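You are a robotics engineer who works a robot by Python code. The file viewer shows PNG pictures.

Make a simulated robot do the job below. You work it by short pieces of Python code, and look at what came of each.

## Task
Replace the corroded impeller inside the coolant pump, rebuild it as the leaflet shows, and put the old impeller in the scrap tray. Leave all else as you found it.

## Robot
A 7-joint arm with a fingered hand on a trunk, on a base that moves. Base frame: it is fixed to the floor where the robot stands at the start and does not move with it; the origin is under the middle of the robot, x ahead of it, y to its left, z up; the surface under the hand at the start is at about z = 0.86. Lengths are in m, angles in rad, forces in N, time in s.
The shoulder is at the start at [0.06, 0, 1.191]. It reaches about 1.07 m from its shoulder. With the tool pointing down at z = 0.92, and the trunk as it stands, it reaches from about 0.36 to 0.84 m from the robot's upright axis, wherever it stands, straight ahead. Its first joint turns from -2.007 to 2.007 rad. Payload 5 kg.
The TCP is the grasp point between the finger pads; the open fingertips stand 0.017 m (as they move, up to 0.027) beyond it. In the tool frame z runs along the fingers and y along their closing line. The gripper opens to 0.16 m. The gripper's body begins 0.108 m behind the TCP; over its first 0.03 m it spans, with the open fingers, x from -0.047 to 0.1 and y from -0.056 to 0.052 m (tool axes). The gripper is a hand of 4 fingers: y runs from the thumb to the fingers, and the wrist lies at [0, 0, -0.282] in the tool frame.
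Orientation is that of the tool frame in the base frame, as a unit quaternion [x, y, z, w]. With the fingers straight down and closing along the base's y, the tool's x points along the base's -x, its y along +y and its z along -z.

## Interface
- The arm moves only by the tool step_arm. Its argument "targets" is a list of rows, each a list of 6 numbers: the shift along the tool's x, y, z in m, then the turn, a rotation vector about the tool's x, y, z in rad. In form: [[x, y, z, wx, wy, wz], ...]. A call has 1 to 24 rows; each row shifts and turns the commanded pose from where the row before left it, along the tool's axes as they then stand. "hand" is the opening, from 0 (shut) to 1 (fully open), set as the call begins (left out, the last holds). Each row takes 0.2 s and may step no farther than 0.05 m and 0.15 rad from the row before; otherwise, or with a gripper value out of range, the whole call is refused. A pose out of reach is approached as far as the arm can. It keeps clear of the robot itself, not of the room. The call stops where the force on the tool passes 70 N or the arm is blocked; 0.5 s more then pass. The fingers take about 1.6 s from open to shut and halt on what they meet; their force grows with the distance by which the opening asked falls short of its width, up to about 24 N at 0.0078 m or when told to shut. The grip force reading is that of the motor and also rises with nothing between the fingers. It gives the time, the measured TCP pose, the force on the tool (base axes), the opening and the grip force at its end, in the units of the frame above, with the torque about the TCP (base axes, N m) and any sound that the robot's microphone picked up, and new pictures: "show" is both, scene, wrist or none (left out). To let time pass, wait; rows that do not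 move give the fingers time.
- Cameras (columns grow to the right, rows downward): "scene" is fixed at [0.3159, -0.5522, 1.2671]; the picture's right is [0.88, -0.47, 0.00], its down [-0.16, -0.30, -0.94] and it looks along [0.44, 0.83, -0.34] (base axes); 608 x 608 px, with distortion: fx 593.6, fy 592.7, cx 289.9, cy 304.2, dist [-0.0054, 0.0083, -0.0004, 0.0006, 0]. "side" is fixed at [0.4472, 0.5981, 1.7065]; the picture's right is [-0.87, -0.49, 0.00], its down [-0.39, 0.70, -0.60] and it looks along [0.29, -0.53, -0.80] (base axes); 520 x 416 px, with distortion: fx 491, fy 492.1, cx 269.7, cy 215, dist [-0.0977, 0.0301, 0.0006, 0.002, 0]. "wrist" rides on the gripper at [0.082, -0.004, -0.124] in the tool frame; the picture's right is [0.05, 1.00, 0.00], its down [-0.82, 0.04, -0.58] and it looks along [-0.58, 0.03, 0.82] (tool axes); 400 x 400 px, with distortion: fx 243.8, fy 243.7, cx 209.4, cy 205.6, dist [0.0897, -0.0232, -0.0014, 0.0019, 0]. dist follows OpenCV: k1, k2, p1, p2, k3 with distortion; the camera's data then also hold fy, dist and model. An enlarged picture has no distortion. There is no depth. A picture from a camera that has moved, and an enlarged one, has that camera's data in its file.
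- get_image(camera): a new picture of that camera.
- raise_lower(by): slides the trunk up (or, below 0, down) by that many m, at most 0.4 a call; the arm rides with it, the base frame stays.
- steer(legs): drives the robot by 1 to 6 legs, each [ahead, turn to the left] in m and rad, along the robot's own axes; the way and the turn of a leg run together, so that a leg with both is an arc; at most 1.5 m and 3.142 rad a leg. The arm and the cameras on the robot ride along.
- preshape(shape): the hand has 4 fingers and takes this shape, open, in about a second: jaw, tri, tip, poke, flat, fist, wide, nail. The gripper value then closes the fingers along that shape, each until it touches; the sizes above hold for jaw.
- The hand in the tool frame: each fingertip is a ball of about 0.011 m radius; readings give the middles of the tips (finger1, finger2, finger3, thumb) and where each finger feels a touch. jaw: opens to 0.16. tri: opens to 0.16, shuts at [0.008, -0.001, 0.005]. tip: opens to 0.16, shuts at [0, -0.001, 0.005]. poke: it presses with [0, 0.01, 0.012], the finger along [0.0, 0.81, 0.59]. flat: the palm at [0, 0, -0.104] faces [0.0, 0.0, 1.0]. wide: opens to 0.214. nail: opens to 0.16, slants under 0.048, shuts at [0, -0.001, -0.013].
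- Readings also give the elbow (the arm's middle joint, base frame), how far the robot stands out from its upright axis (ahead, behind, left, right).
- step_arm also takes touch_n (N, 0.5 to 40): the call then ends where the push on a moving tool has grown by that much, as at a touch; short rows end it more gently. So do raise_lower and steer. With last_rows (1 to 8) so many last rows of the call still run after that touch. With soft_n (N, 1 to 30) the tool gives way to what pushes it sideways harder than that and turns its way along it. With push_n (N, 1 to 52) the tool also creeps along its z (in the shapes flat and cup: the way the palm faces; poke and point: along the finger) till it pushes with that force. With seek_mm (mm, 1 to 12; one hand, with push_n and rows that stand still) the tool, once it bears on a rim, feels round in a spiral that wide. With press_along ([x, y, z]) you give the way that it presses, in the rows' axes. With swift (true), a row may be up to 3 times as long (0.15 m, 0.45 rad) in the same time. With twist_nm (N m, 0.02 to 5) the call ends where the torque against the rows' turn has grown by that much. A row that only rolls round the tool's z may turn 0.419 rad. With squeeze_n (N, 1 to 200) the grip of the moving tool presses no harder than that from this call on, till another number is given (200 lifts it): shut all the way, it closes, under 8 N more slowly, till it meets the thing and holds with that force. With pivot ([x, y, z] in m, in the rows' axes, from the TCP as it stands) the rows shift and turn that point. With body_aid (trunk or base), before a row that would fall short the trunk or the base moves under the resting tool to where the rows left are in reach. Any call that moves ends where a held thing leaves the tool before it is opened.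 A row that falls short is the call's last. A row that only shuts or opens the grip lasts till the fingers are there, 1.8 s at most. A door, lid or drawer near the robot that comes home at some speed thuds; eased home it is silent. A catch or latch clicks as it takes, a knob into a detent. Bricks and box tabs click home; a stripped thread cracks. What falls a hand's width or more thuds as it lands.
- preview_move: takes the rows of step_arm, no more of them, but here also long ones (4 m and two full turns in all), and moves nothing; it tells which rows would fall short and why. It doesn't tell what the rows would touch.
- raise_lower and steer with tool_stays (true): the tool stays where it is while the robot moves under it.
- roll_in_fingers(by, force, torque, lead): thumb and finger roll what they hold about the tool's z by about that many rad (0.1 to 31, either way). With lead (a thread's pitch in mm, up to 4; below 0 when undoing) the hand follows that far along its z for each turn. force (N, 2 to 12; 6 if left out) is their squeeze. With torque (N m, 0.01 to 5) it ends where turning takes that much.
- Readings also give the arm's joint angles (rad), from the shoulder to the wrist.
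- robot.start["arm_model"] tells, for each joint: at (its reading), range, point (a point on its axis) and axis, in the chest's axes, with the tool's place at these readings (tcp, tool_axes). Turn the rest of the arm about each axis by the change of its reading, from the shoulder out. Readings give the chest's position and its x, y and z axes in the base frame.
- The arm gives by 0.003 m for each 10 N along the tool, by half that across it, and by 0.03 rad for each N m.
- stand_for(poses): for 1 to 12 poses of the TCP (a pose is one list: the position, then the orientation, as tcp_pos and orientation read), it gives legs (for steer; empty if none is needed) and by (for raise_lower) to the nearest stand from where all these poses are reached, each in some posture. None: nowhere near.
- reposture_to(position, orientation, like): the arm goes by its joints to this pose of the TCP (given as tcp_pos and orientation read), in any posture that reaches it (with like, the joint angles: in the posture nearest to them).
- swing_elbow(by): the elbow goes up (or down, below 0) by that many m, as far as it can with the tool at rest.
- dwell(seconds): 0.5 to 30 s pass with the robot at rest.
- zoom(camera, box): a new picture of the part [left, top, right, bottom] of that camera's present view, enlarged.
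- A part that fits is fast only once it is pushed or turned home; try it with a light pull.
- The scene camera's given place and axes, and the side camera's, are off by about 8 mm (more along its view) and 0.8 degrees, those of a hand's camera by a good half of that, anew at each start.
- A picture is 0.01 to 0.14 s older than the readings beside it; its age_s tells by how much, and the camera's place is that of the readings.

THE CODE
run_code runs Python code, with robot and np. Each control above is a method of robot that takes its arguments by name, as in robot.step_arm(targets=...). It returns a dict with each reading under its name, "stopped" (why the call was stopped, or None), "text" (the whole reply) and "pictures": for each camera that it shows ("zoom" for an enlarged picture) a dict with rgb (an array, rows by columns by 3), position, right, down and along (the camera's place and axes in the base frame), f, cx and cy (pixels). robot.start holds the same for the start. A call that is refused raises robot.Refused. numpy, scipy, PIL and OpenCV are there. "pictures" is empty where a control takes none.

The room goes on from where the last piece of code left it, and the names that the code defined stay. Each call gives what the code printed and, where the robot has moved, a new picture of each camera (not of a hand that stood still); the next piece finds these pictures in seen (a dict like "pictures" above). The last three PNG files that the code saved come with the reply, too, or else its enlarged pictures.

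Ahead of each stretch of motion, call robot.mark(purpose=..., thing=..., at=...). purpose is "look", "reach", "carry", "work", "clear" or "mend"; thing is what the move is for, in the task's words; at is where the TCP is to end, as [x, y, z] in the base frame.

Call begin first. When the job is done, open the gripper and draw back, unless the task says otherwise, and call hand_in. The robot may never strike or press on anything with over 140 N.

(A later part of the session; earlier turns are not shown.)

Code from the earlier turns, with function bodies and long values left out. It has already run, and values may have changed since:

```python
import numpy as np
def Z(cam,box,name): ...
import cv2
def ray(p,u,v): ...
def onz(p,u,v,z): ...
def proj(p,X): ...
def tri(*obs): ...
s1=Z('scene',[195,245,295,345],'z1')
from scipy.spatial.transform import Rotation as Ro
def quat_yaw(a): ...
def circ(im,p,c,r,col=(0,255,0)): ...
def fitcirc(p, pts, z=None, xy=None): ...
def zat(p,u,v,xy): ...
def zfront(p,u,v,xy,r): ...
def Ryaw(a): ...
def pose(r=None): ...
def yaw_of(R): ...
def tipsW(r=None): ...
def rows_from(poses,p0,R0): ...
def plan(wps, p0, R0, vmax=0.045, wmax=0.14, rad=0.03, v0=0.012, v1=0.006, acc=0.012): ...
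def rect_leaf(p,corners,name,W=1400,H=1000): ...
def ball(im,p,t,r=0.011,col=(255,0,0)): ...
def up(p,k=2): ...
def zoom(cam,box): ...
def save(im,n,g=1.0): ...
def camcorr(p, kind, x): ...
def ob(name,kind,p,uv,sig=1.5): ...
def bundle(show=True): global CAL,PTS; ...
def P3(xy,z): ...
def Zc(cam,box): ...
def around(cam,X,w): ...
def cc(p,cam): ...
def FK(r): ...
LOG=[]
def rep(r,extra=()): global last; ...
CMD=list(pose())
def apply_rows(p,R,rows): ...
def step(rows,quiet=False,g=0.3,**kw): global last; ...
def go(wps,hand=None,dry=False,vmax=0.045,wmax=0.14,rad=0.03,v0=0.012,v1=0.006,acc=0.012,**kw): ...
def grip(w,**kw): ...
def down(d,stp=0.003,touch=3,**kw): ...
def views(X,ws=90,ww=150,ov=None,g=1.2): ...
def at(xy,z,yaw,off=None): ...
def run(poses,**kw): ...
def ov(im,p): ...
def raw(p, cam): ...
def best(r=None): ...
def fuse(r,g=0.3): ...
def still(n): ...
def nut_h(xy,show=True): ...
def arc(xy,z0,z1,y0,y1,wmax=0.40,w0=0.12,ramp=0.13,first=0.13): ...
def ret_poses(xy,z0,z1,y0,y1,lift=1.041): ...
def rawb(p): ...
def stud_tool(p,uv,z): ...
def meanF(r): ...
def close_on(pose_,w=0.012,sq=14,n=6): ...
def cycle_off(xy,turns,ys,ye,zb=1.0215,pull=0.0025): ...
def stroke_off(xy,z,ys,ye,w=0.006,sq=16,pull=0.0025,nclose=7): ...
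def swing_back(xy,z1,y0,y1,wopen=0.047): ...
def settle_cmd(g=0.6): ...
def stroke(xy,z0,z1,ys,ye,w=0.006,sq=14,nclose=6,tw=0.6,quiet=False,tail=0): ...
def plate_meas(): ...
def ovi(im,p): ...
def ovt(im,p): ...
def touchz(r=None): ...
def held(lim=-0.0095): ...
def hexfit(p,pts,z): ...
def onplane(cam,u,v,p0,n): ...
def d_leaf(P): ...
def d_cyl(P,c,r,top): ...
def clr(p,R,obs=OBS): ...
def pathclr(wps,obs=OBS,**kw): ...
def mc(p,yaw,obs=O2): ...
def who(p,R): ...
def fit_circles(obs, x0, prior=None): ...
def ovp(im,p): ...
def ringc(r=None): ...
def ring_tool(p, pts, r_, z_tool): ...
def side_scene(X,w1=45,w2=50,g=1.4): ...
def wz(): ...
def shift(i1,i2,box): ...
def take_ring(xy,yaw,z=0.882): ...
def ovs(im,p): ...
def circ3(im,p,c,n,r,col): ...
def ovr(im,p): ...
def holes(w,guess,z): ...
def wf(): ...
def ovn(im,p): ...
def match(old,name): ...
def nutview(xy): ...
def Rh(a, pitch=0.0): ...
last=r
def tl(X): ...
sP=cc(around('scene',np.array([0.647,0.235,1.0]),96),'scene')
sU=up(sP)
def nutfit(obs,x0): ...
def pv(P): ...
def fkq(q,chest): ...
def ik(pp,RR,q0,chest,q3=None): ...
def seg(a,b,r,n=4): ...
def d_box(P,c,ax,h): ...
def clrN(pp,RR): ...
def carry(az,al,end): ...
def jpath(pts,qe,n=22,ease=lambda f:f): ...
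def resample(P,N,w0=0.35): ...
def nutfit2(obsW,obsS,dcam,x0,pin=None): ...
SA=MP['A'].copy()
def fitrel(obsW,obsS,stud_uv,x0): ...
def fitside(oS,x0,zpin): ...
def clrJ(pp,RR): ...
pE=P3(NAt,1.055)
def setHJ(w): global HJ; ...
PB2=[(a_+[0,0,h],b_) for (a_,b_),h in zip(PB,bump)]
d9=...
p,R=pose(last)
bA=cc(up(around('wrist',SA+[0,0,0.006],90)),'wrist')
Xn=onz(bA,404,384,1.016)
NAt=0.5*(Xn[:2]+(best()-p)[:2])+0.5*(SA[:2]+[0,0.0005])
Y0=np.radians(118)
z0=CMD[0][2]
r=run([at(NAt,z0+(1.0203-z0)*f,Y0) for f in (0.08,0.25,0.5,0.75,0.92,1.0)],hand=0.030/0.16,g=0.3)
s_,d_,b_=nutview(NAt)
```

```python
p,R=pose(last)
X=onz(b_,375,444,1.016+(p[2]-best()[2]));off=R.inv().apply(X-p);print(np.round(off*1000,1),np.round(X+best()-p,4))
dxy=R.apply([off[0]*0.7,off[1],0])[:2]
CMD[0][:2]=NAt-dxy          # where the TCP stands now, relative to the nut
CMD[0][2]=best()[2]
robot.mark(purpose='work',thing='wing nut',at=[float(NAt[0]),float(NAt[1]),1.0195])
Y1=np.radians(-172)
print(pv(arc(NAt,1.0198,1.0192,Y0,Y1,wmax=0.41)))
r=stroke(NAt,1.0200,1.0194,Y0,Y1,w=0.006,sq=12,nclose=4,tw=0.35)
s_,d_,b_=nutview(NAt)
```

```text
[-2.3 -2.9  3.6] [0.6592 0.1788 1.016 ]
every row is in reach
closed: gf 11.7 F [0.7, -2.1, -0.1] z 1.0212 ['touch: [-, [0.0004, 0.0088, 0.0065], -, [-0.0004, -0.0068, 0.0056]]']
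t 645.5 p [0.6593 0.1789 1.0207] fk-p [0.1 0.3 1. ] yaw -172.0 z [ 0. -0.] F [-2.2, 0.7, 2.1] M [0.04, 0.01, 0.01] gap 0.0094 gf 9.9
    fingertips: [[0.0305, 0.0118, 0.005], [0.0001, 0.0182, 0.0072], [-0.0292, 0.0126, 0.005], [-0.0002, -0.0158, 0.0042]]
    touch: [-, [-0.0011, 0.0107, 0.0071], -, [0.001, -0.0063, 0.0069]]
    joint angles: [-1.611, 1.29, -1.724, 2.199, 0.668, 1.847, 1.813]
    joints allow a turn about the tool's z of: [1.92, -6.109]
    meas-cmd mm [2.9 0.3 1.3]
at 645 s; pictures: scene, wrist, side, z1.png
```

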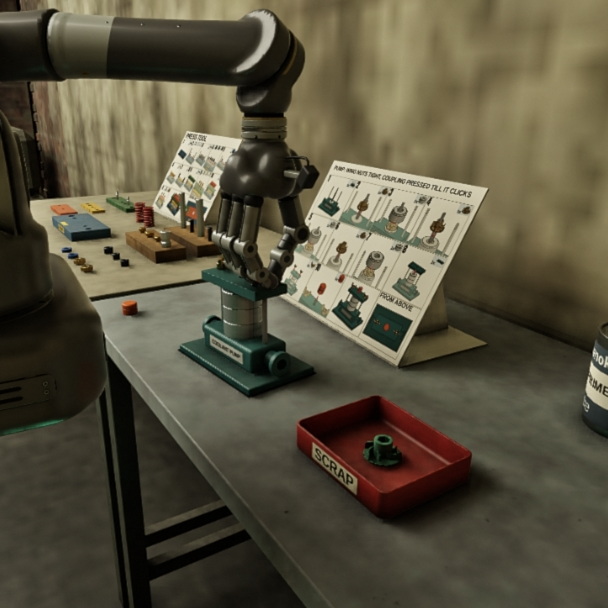

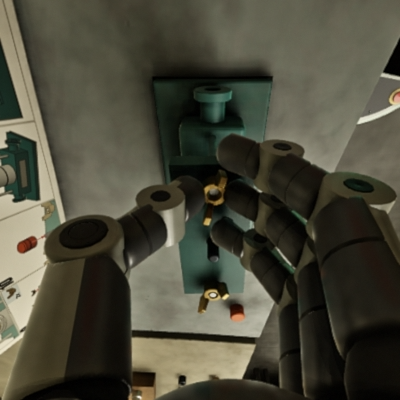

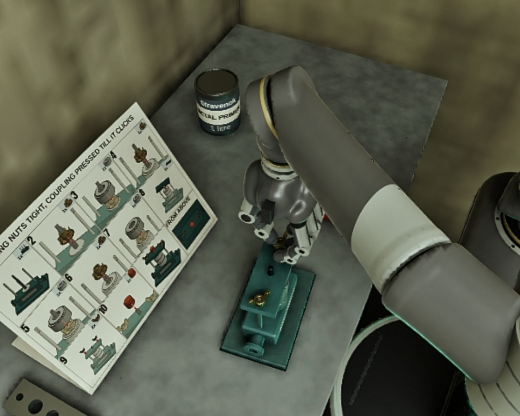

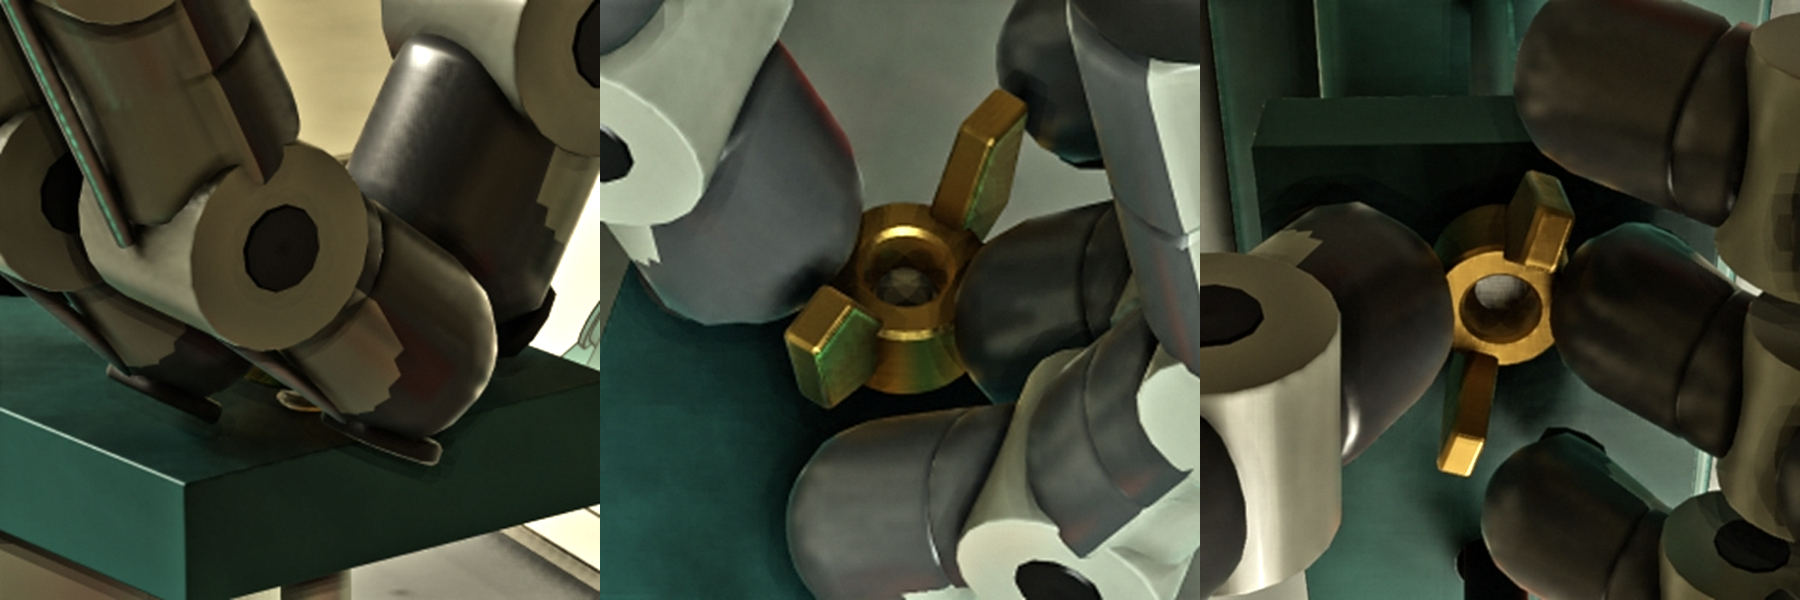

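```python
NAt=np.array([0.6580,0.1788])
settle_cmd(0.4)
YS=np.radians(174)
robot.mark(purpose='reach',thing='wing nut',at=[float(NAt[0]),float(NAt[1]),1.020])
print(pv(ret_poses(NAt,1.02,1.02,Y1,YS)[:24]))
r=swing_back(NAt,1.0203,Y1,YS,wopen=0.036);print(r['elbow'])
s_,d_,b_=nutview(NAt)
```

```text
every row is in reach
at start: meas-target [ 0.9 -1.  -0.3] None ['joint angles: [-1.012, 0.241, -0.613, 2.203, -0.028, 0.876, -3.005]']
[0.375, 0.0931, 1.5619]
at 652 s; pictures: scene, wrist, side, z1.png
```

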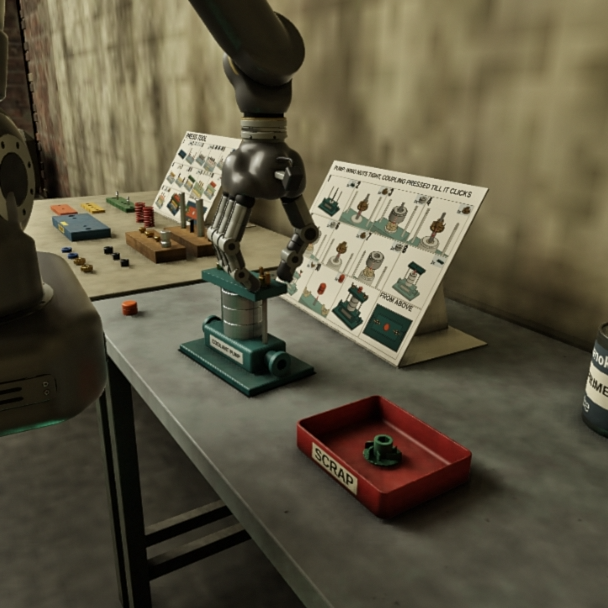

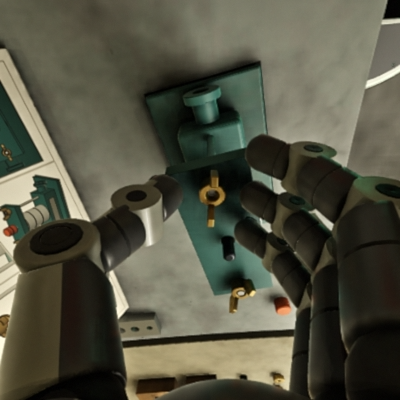

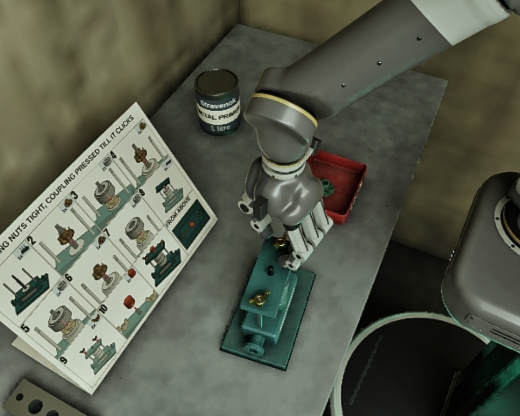

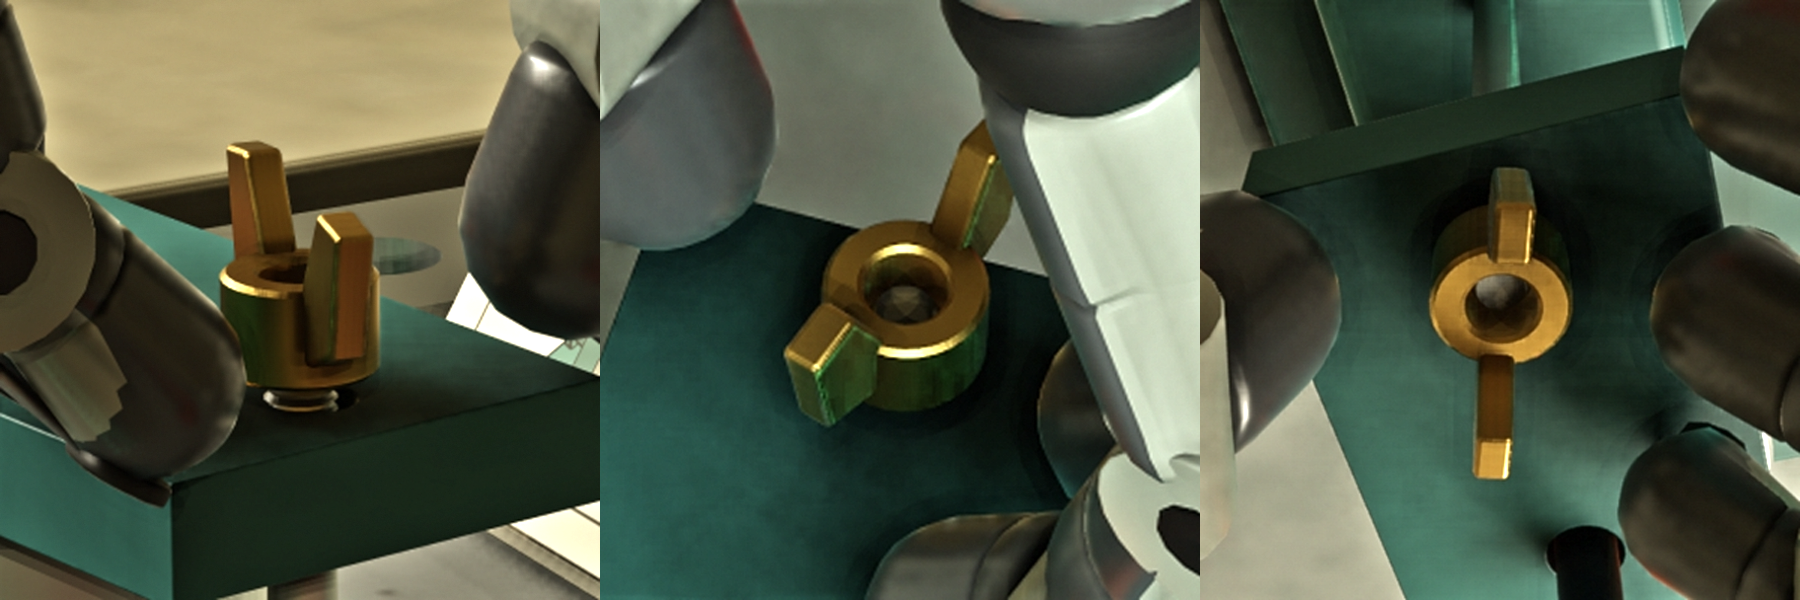

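```python
YE=np.radians(-186)
for k in range(2):
    settle_cmd(0.6)
    robot.mark(purpose='work',thing='wing nut',at=[float(NAt[0]),float(NAt[1]),1.0192])
    r=stroke(NAt,1.0198,1.0190,YS,YE,w=0.0075,sq=12,nclose=4,tw=0.35)
    if r['stopped']: break
    settle_cmd(0.3)
    robot.mark(purpose='reach',thing='wing nut',at=[float(NAt[0]),float(NAt[1]),1.020])
    r=swing_back(NAt,1.0200,YE,YS,wopen=0.036)
    if r['stopped']: break
s_,d_,b_=nutview(NAt)
sP2=cc(around('scene',np.array([0.647,0.235,1.0]),96),'scene'); save(up(sP2)['rgb'],'z2',1.5)
```

```text
closed: gf 11.6 F [3.0, -0.3, 0.5] z 1.0206 ['touch: [-, [-0.0009, 0.0102, 0.0065], -, [-0.0005, -0.0071, 0.0056]]']
t 657.3 p [0.6592 0.1777 1.0198] fk-p [0.  1.4 2.2] yaw 173.9 z [0.0001 0.0028] F [2.7, -1.6, 2.1] M [-0.02, -0.02, 0.02] gap 0.011 gf 9.7
    fingertips: [[0.0296, 0.0116, 0.0033], [-0.0007, 0.0175, 0.007], [-0.0299, 0.0118, 0.004], [0.0001, -0.0161, 0.003]]
    touch: [-, [-0.0013, 0.0087, 0.0084], -, [0.0004, -0.0065, 0.0079]]
    joint angles: [-1.593, 1.4, -1.777, 2.204, 0.654, 1.998, 1.95]
    joints allow a turn about the tool's z of: [1.745, -6.283]
    meas-cmd mm [ 1.7 -1.2  0.8]
at start: meas-target [-1.2  1.4 -0.3] None ['joint angles: [-1.042, 0.239, -0.637, 2.208, -0.021, 0.874, -3.002]']
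closed: gf 11.8 F [1.5, -0.1, 0.0] z 1.0193 ['touch: [-, [-0.0009, 0.0087, 0.0072], -, [0.0008, -0.0067, 0.0067]]']
t 669.6 p [0.6573 0.1792 1.02  ] fk-p [ 0.6 -1.   0.9] yaw 173.8 z [0.0002 0.0028] F [-0.3, 0.7, 3.1] M [0.01, 0.06, 0.03] gap 0.0092 gf 4.5
    fingertips: [[0.0291, 0.0107, 0.0054], [0.0002, 0.017, 0.0076], [-0.0302, 0.0107, 0.0056], [0.0001, -0.0178, 0.0044]]
    touch: [-, [-0.0009, 0.0092, 0.0091], -, [0.0048, -0.0097, 0.0063]]
    joint angles: [-1.583, 1.44, -1.794, 2.206, 0.641, 2.056, 1.908]
    joints allow a turn about the tool's z of: [1.745, -6.283]
    meas-cmd mm [-0.2  0.3  1. ]
at start: meas-target [ 1.2 -0.4 -0. ] None ['joint angles: [-1.028, 0.243, -0.628, 2.203, -0.026, 0.876, -3.002]']
at 676 s; pictures: scene, wrist, side, z1.png, z2.png
```

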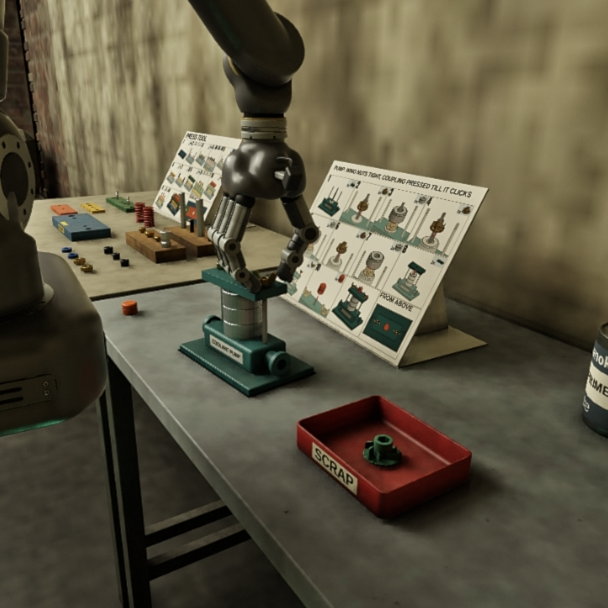

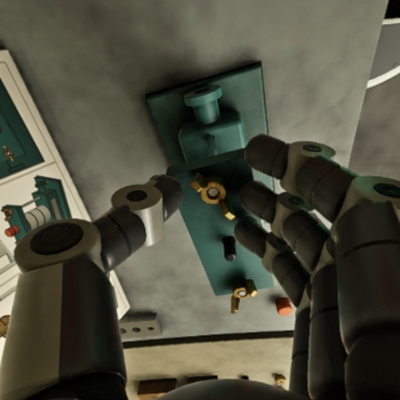

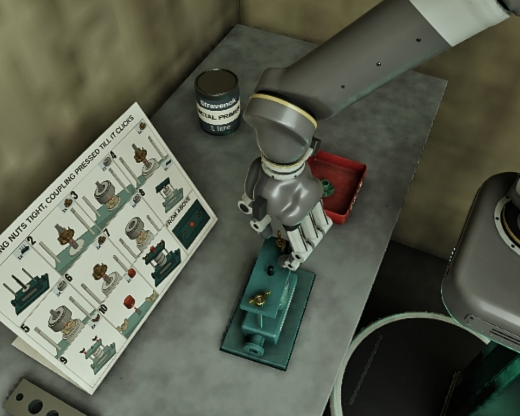

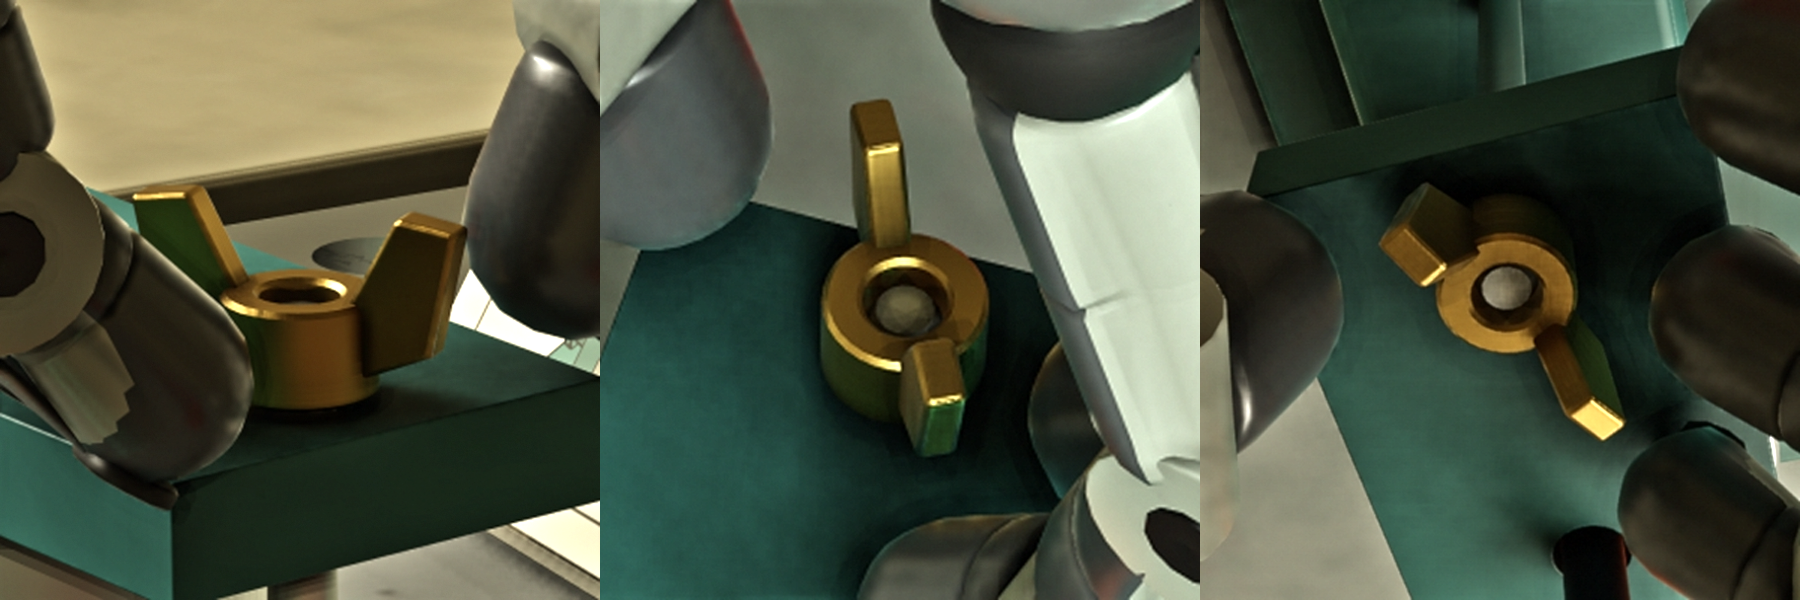

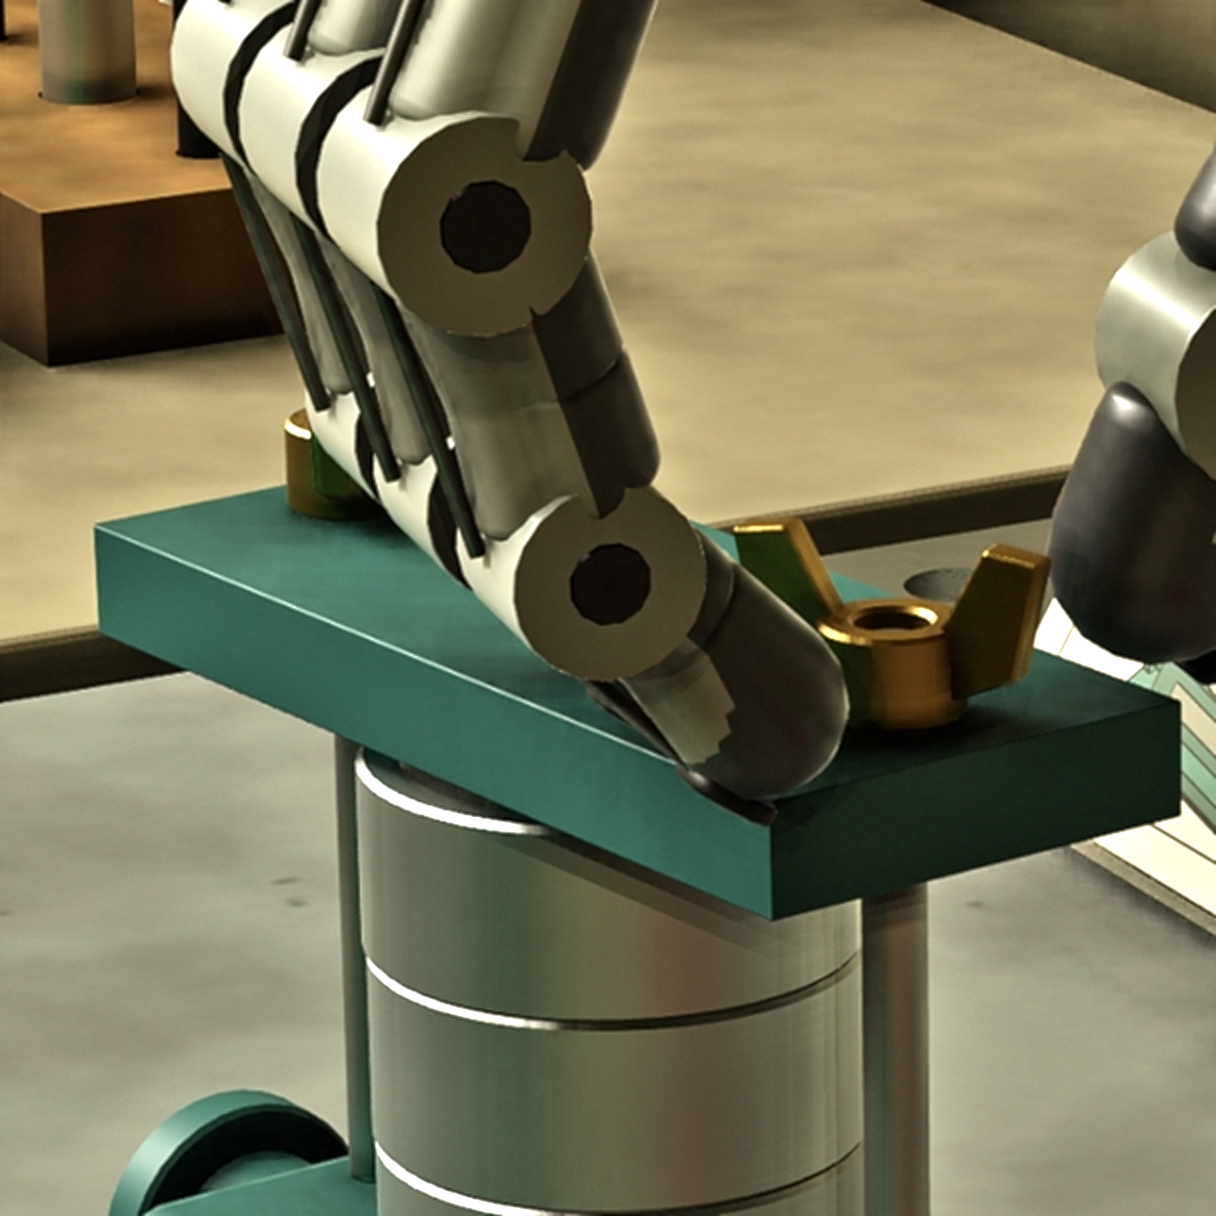

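```python
def Km(p): return np.array([[p['f'],0,p['cx']],[0,p['f'],p['cy']],[0,0,1]])@np.array([p['right'],p['down'],p['along']])
print(s1['position'],sP['position'],s1['rgb'].shape,s1['f'],sP['f'])
s1c=s1 if np.allclose(s1['position'],sP['position']) else cc(s1,'scene')
Hm=Km(sU)@np.linalg.inv(Km(s1c));wo=cv2.warpPerspective(s1c['rgb'],Hm,(1216,1216),flags=cv2.INTER_CUBIC)
save(wo,'z1',1.5); save(sU['rgb'],'z2',1.5)
g0=cv2.cvtColor(wo,cv2.COLOR_RGB2GRAY);g1=cv2.cvtColor(sU['rgb'],cv2.COLOR_RGB2GRAY)
save(np.dstack([g0,g1,g1]),'z3',1.6)
```

```text
[ 0.3159 -0.5522  1.2671] [ 0.3145 -0.5488  1.2635] (608, 608, 3) 3601.6 3749.8
at 676 s; pictures: z1.png, z2.png, z3.png
```

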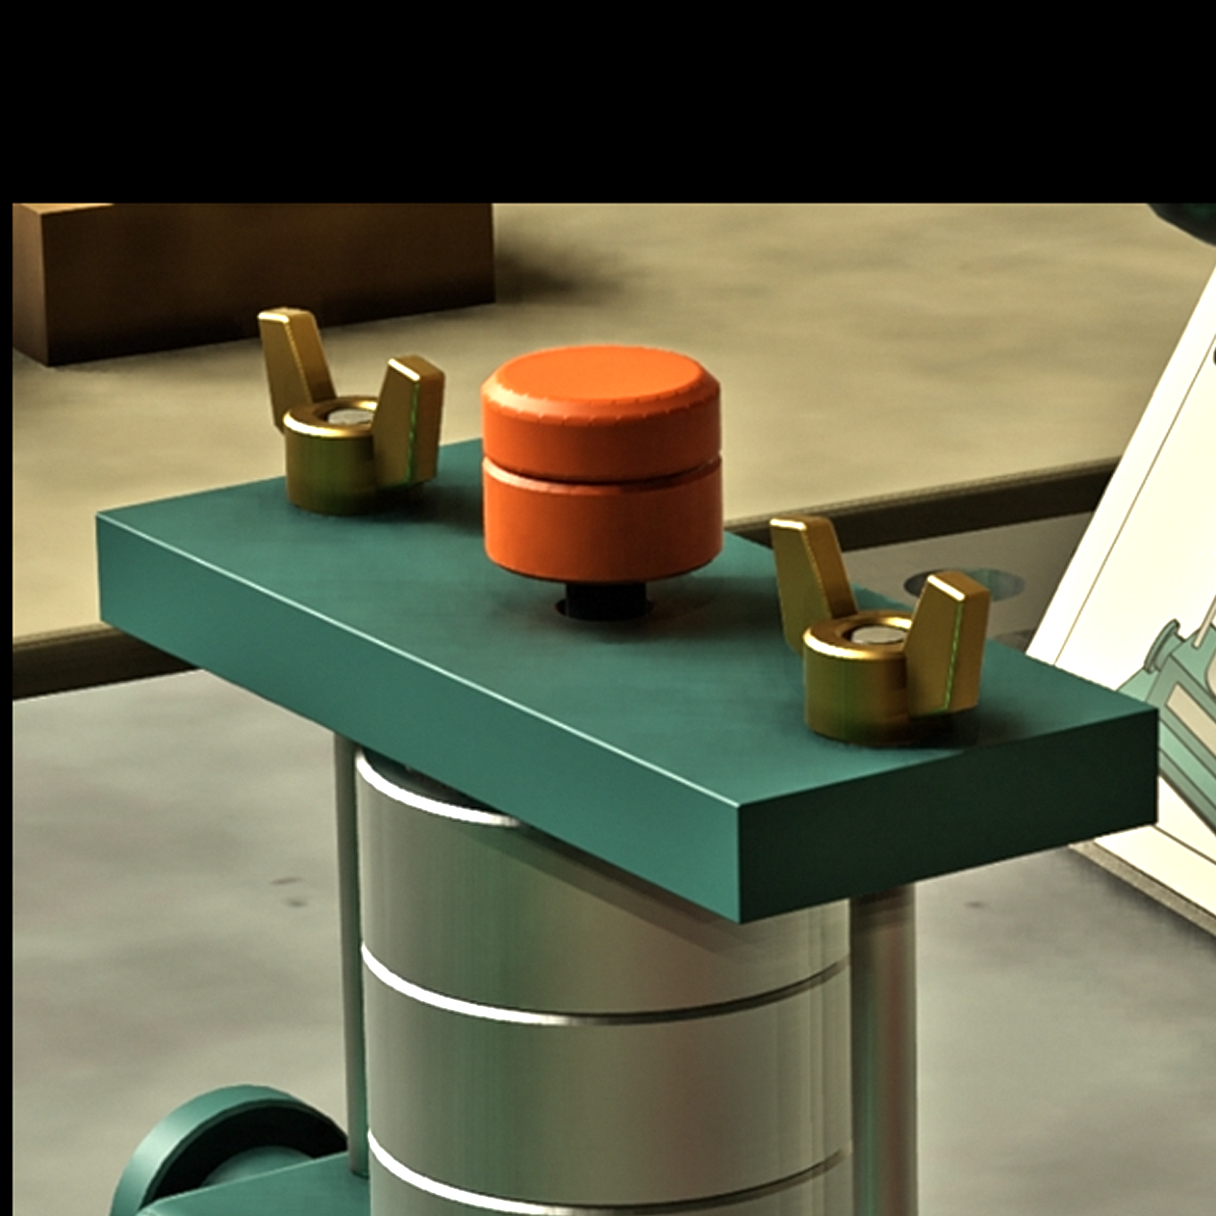

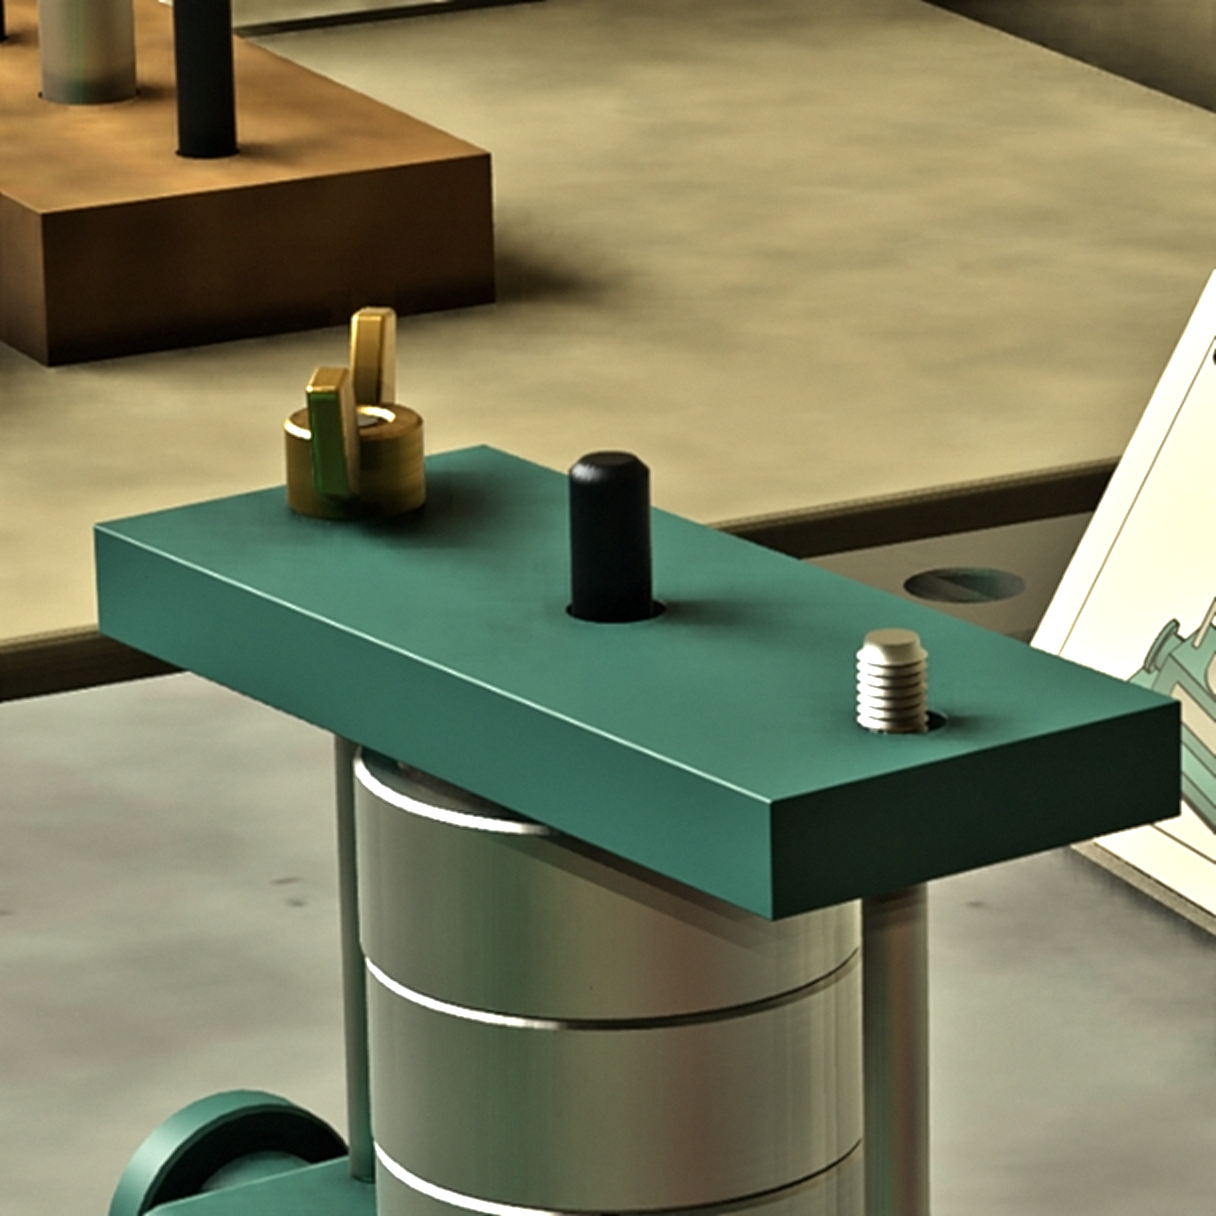

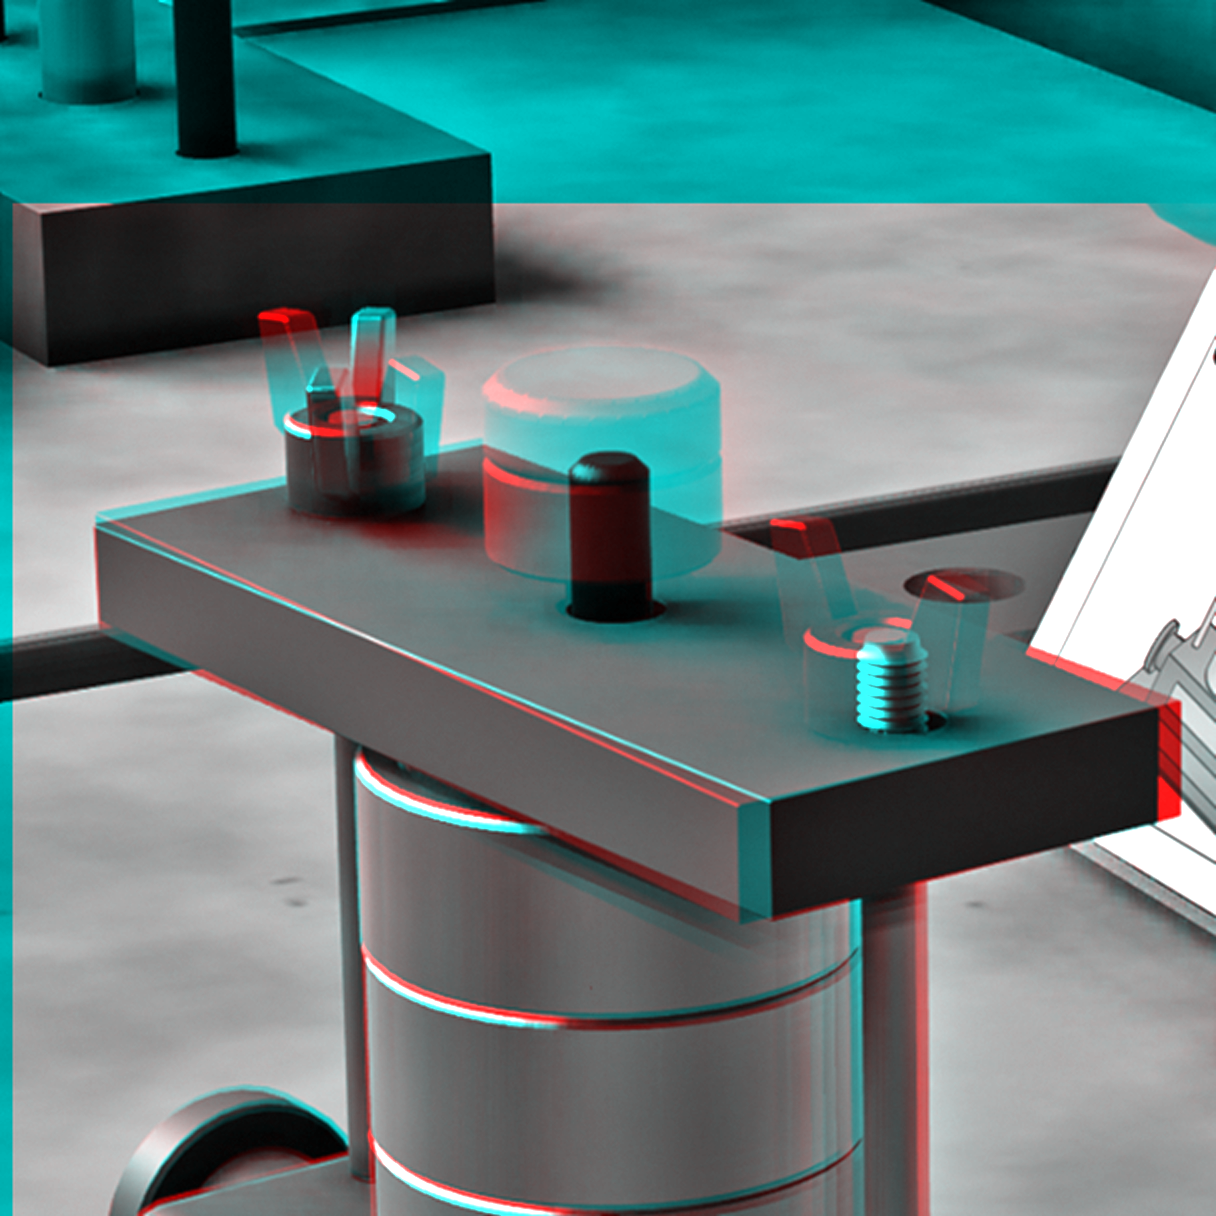

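```python
settle_cmd(0.6)
robot.mark(purpose='work',thing='wing nut',at=[float(NAt[0]),float(NAt[1]),1.0195])
r=stroke(NAt,1.0198,1.0192,YS,YE,w=0.011,sq=12,nclose=3,tw=0.25)
if not r['stopped']:
    settle_cmd(0.3)
    robot.mark(purpose='reach',thing='wing nut',at=[float(NAt[0]),float(NAt[1]),1.020])
    r=swing_back(NAt,1.0200,YE,YS,wopen=0.036)
s_,d_,b_=nutview(NAt)
sP2=cc(around('scene',np.array([0.647,0.235,1.0]),96),'scene'); save(up(sP2)['rgb'],'z2',1.5)
```

```text
closed: gf 8.2 F [1.8, 0.6, -0.5] z 1.0194 ['touch: [-, [-0.0012, 0.0099, 0.0086], -, [0.0063, -0.0081, 0.0053]]']
t 681.8 p [0.6572 0.1784 1.0186] fk-p [1.8 0.5 1.5] yaw 173.7 z [0.0071 0.001 ] F [1.9, 1.3, 2.3] M [-0.01, -0.03, 0.05] gap 0.0131 gf 6.1
    fingertips: [[0.0299, 0.0137, 0.0052], [0.0001, 0.0165, 0.0053], [-0.0301, 0.0156, 0.0048], [0.0004, -0.0176, 0.0035]]
    touch: [-, [-0.002, 0.0087, 0.0079], -, [0.005, -0.0096, 0.0063]]
    joint angles: [-1.588, 1.44, -1.799, 2.208, 0.641, 2.056, 1.913]
    joints allow a turn about the tool's z of: [1.745, -6.283]
    meas-cmd mm [-0.3 -0.5 -0.6]
at start: meas-target [-0.6 -1.5 -0.8] None ['joint angles: [-1.044, 0.234, -0.641, 2.21, -0.031, 0.876, -2.997]']
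at 689 s; pictures: scene, wrist, side, z1.png, z2.png
```

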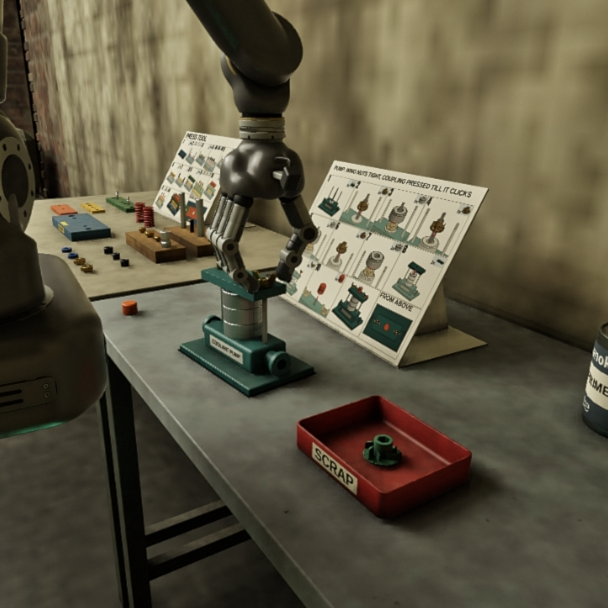

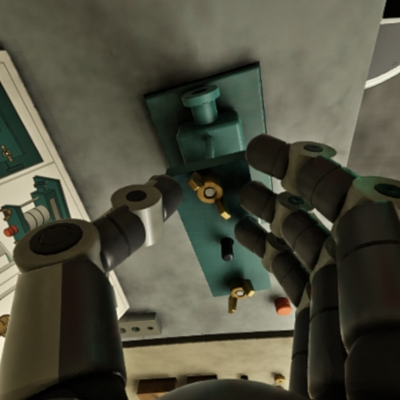

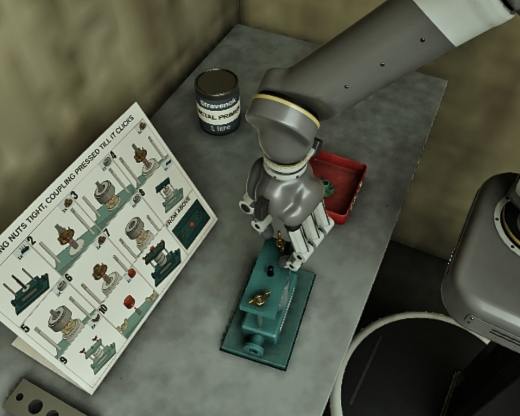

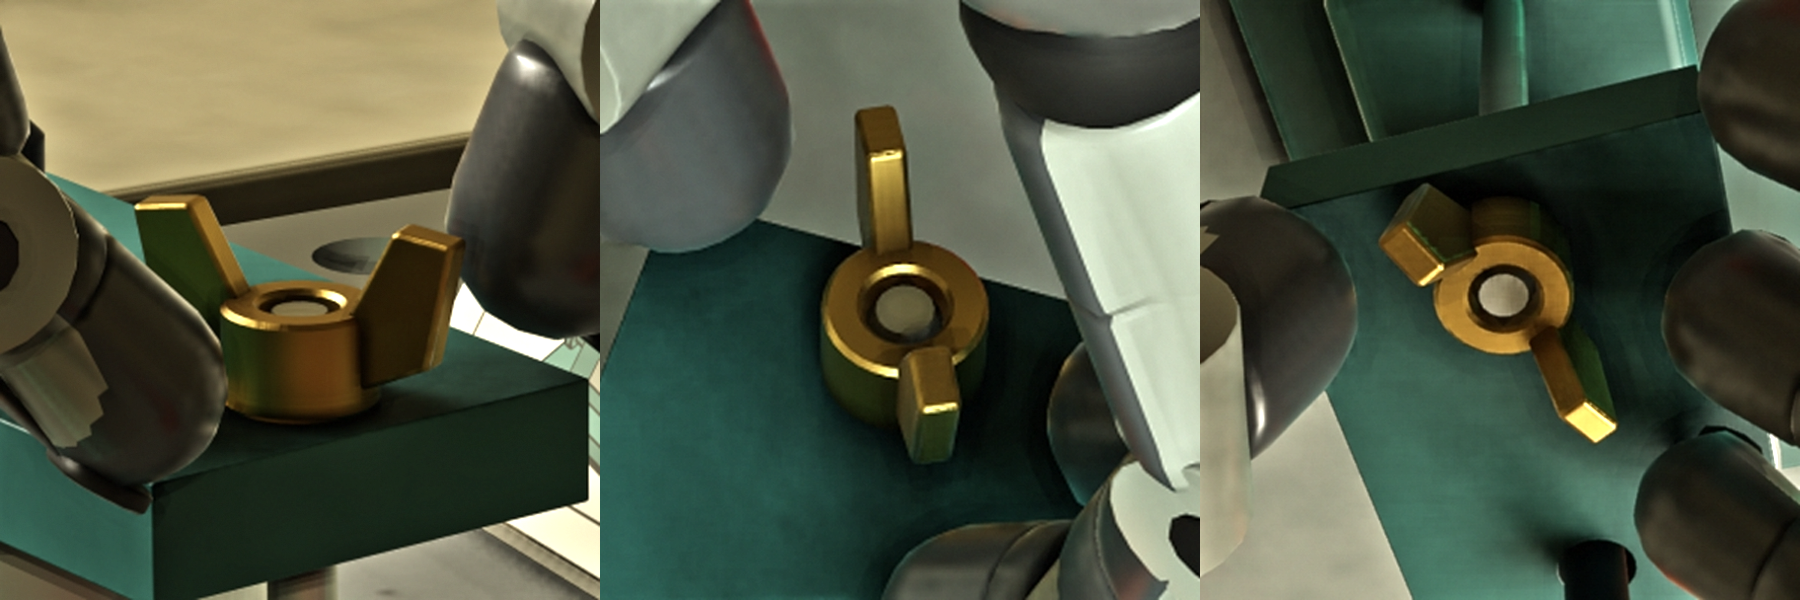

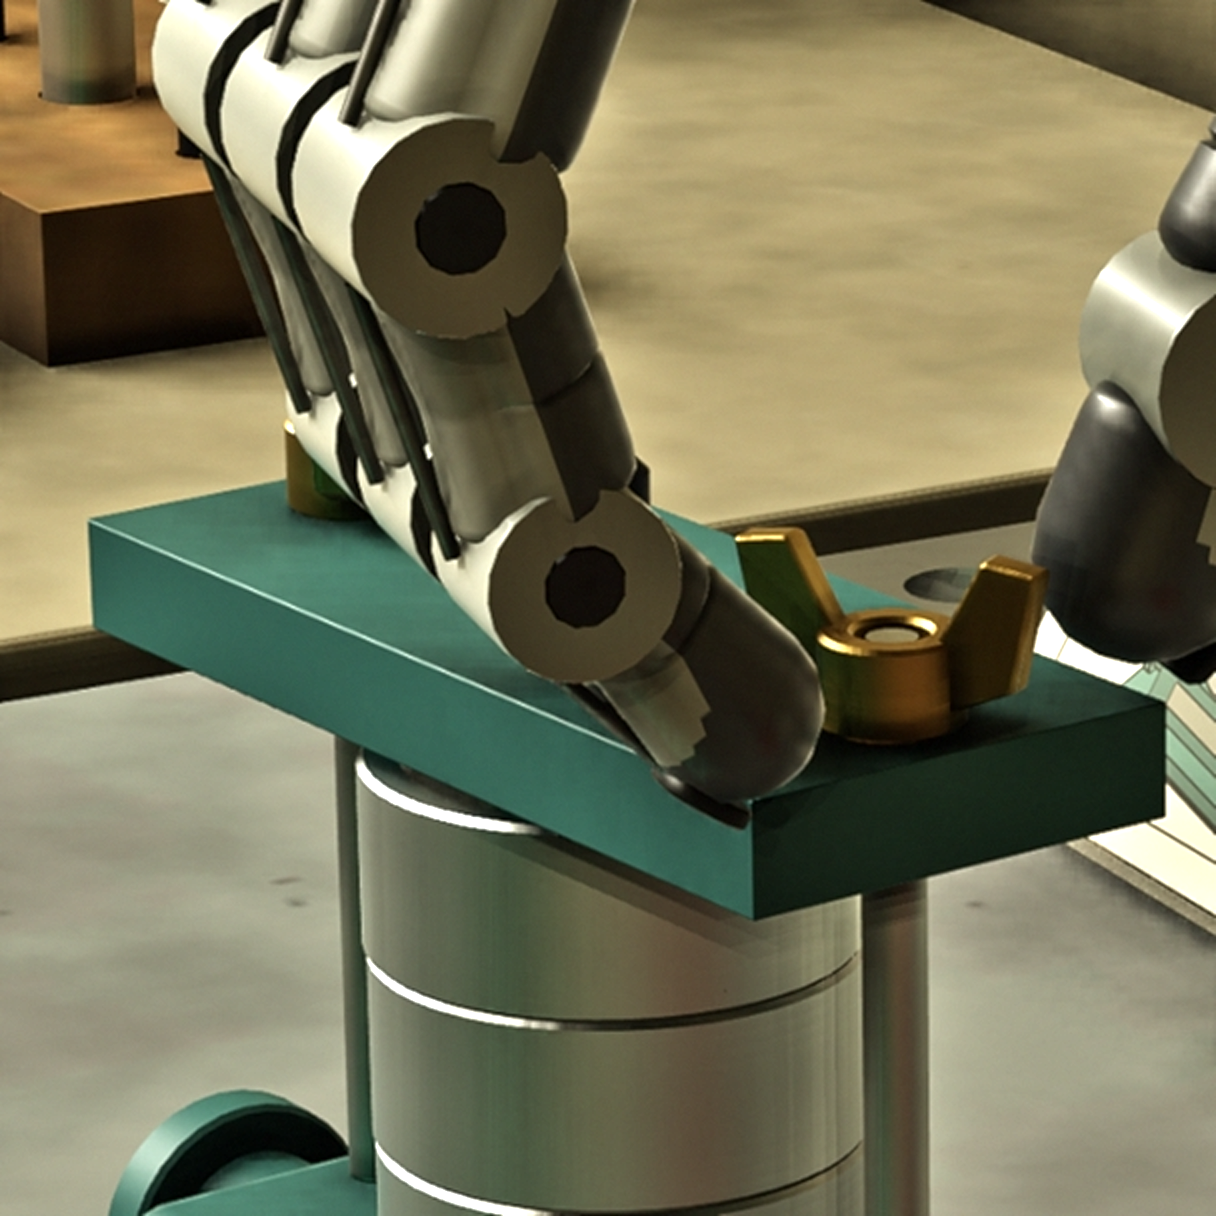

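```python
p,R=pose(last)
X=onz(b_,(1503-1200)/0.75,294/0.75,1.0102+(p[2]-best()[2]));off=R.inv().apply(X-p);print('nut in tool',np.round(off*1000,1),np.round(X+best()-p,4))
settle_cmd(0.6)
robot.mark(purpose='work',thing='wing nut',at=[float(NAt[0]),float(NAt[1]),1.0195])
r=step(rows_from([at(NAt,1.0198,YS)],*CMD)+still(2),hand=0.012/0.16,squeeze_n=12,g=0,quiet=True);print(r['ft_force'],r['moment'],r['finger_force'])
YT=np.radians(174-212)
r=step(rows_from(arc(NAt,1.0198,1.0196,YS,YT,wmax=0.19,w0=0.10),*CMD)+still(2),twist_nm=0.25,g=0)
s_,d_,b_=nutview(NAt)
sP2=cc(around('scene',np.array([0.647,0.235,1.0]),96),'scene'); save(up(sP2)['rgb'],'z2',1.5)
```

```text
nut in tool [-2.2 -0.7  9. ] [0.6579 0.1794 1.0102]
[0.2, 0.3, 0.5] [-0.01, 0.01, 0.01] 9.2
t 695.3 p [0.6583 0.1777 1.0201] fk-p [1.6 0.  1.9] yaw -37.9 z [-0.0054 -0.0026] F [-2.9, -4.3, 0.9] M [0.0, 0.02, 0.11] gap 0.0114 gf 0.0
    mean force: [-3.03, -2.9, 0.54]
    fingertips: [[0.03, 0.016, 0.006], [0.0002, 0.0169, 0.007], [-0.0303, 0.0156, 0.006], [-0.0003, -0.0201, 0.0049]]
    touch: [-, [-0.0053, 0.0097, 0.0065], -, [0.0072, -0.0128, 0.0056]]
    joint angles: [-1.628, 0.757, -1.47, 2.196, 0.539, 1.26, -0.026]
    joints allow a turn about the tool's z of: [4.189, -3.665]
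    meas-cmd mm [-0.1 -0.8  0.5]
at 695 s; pictures: scene, wrist, side, z1.png, z2.png
```

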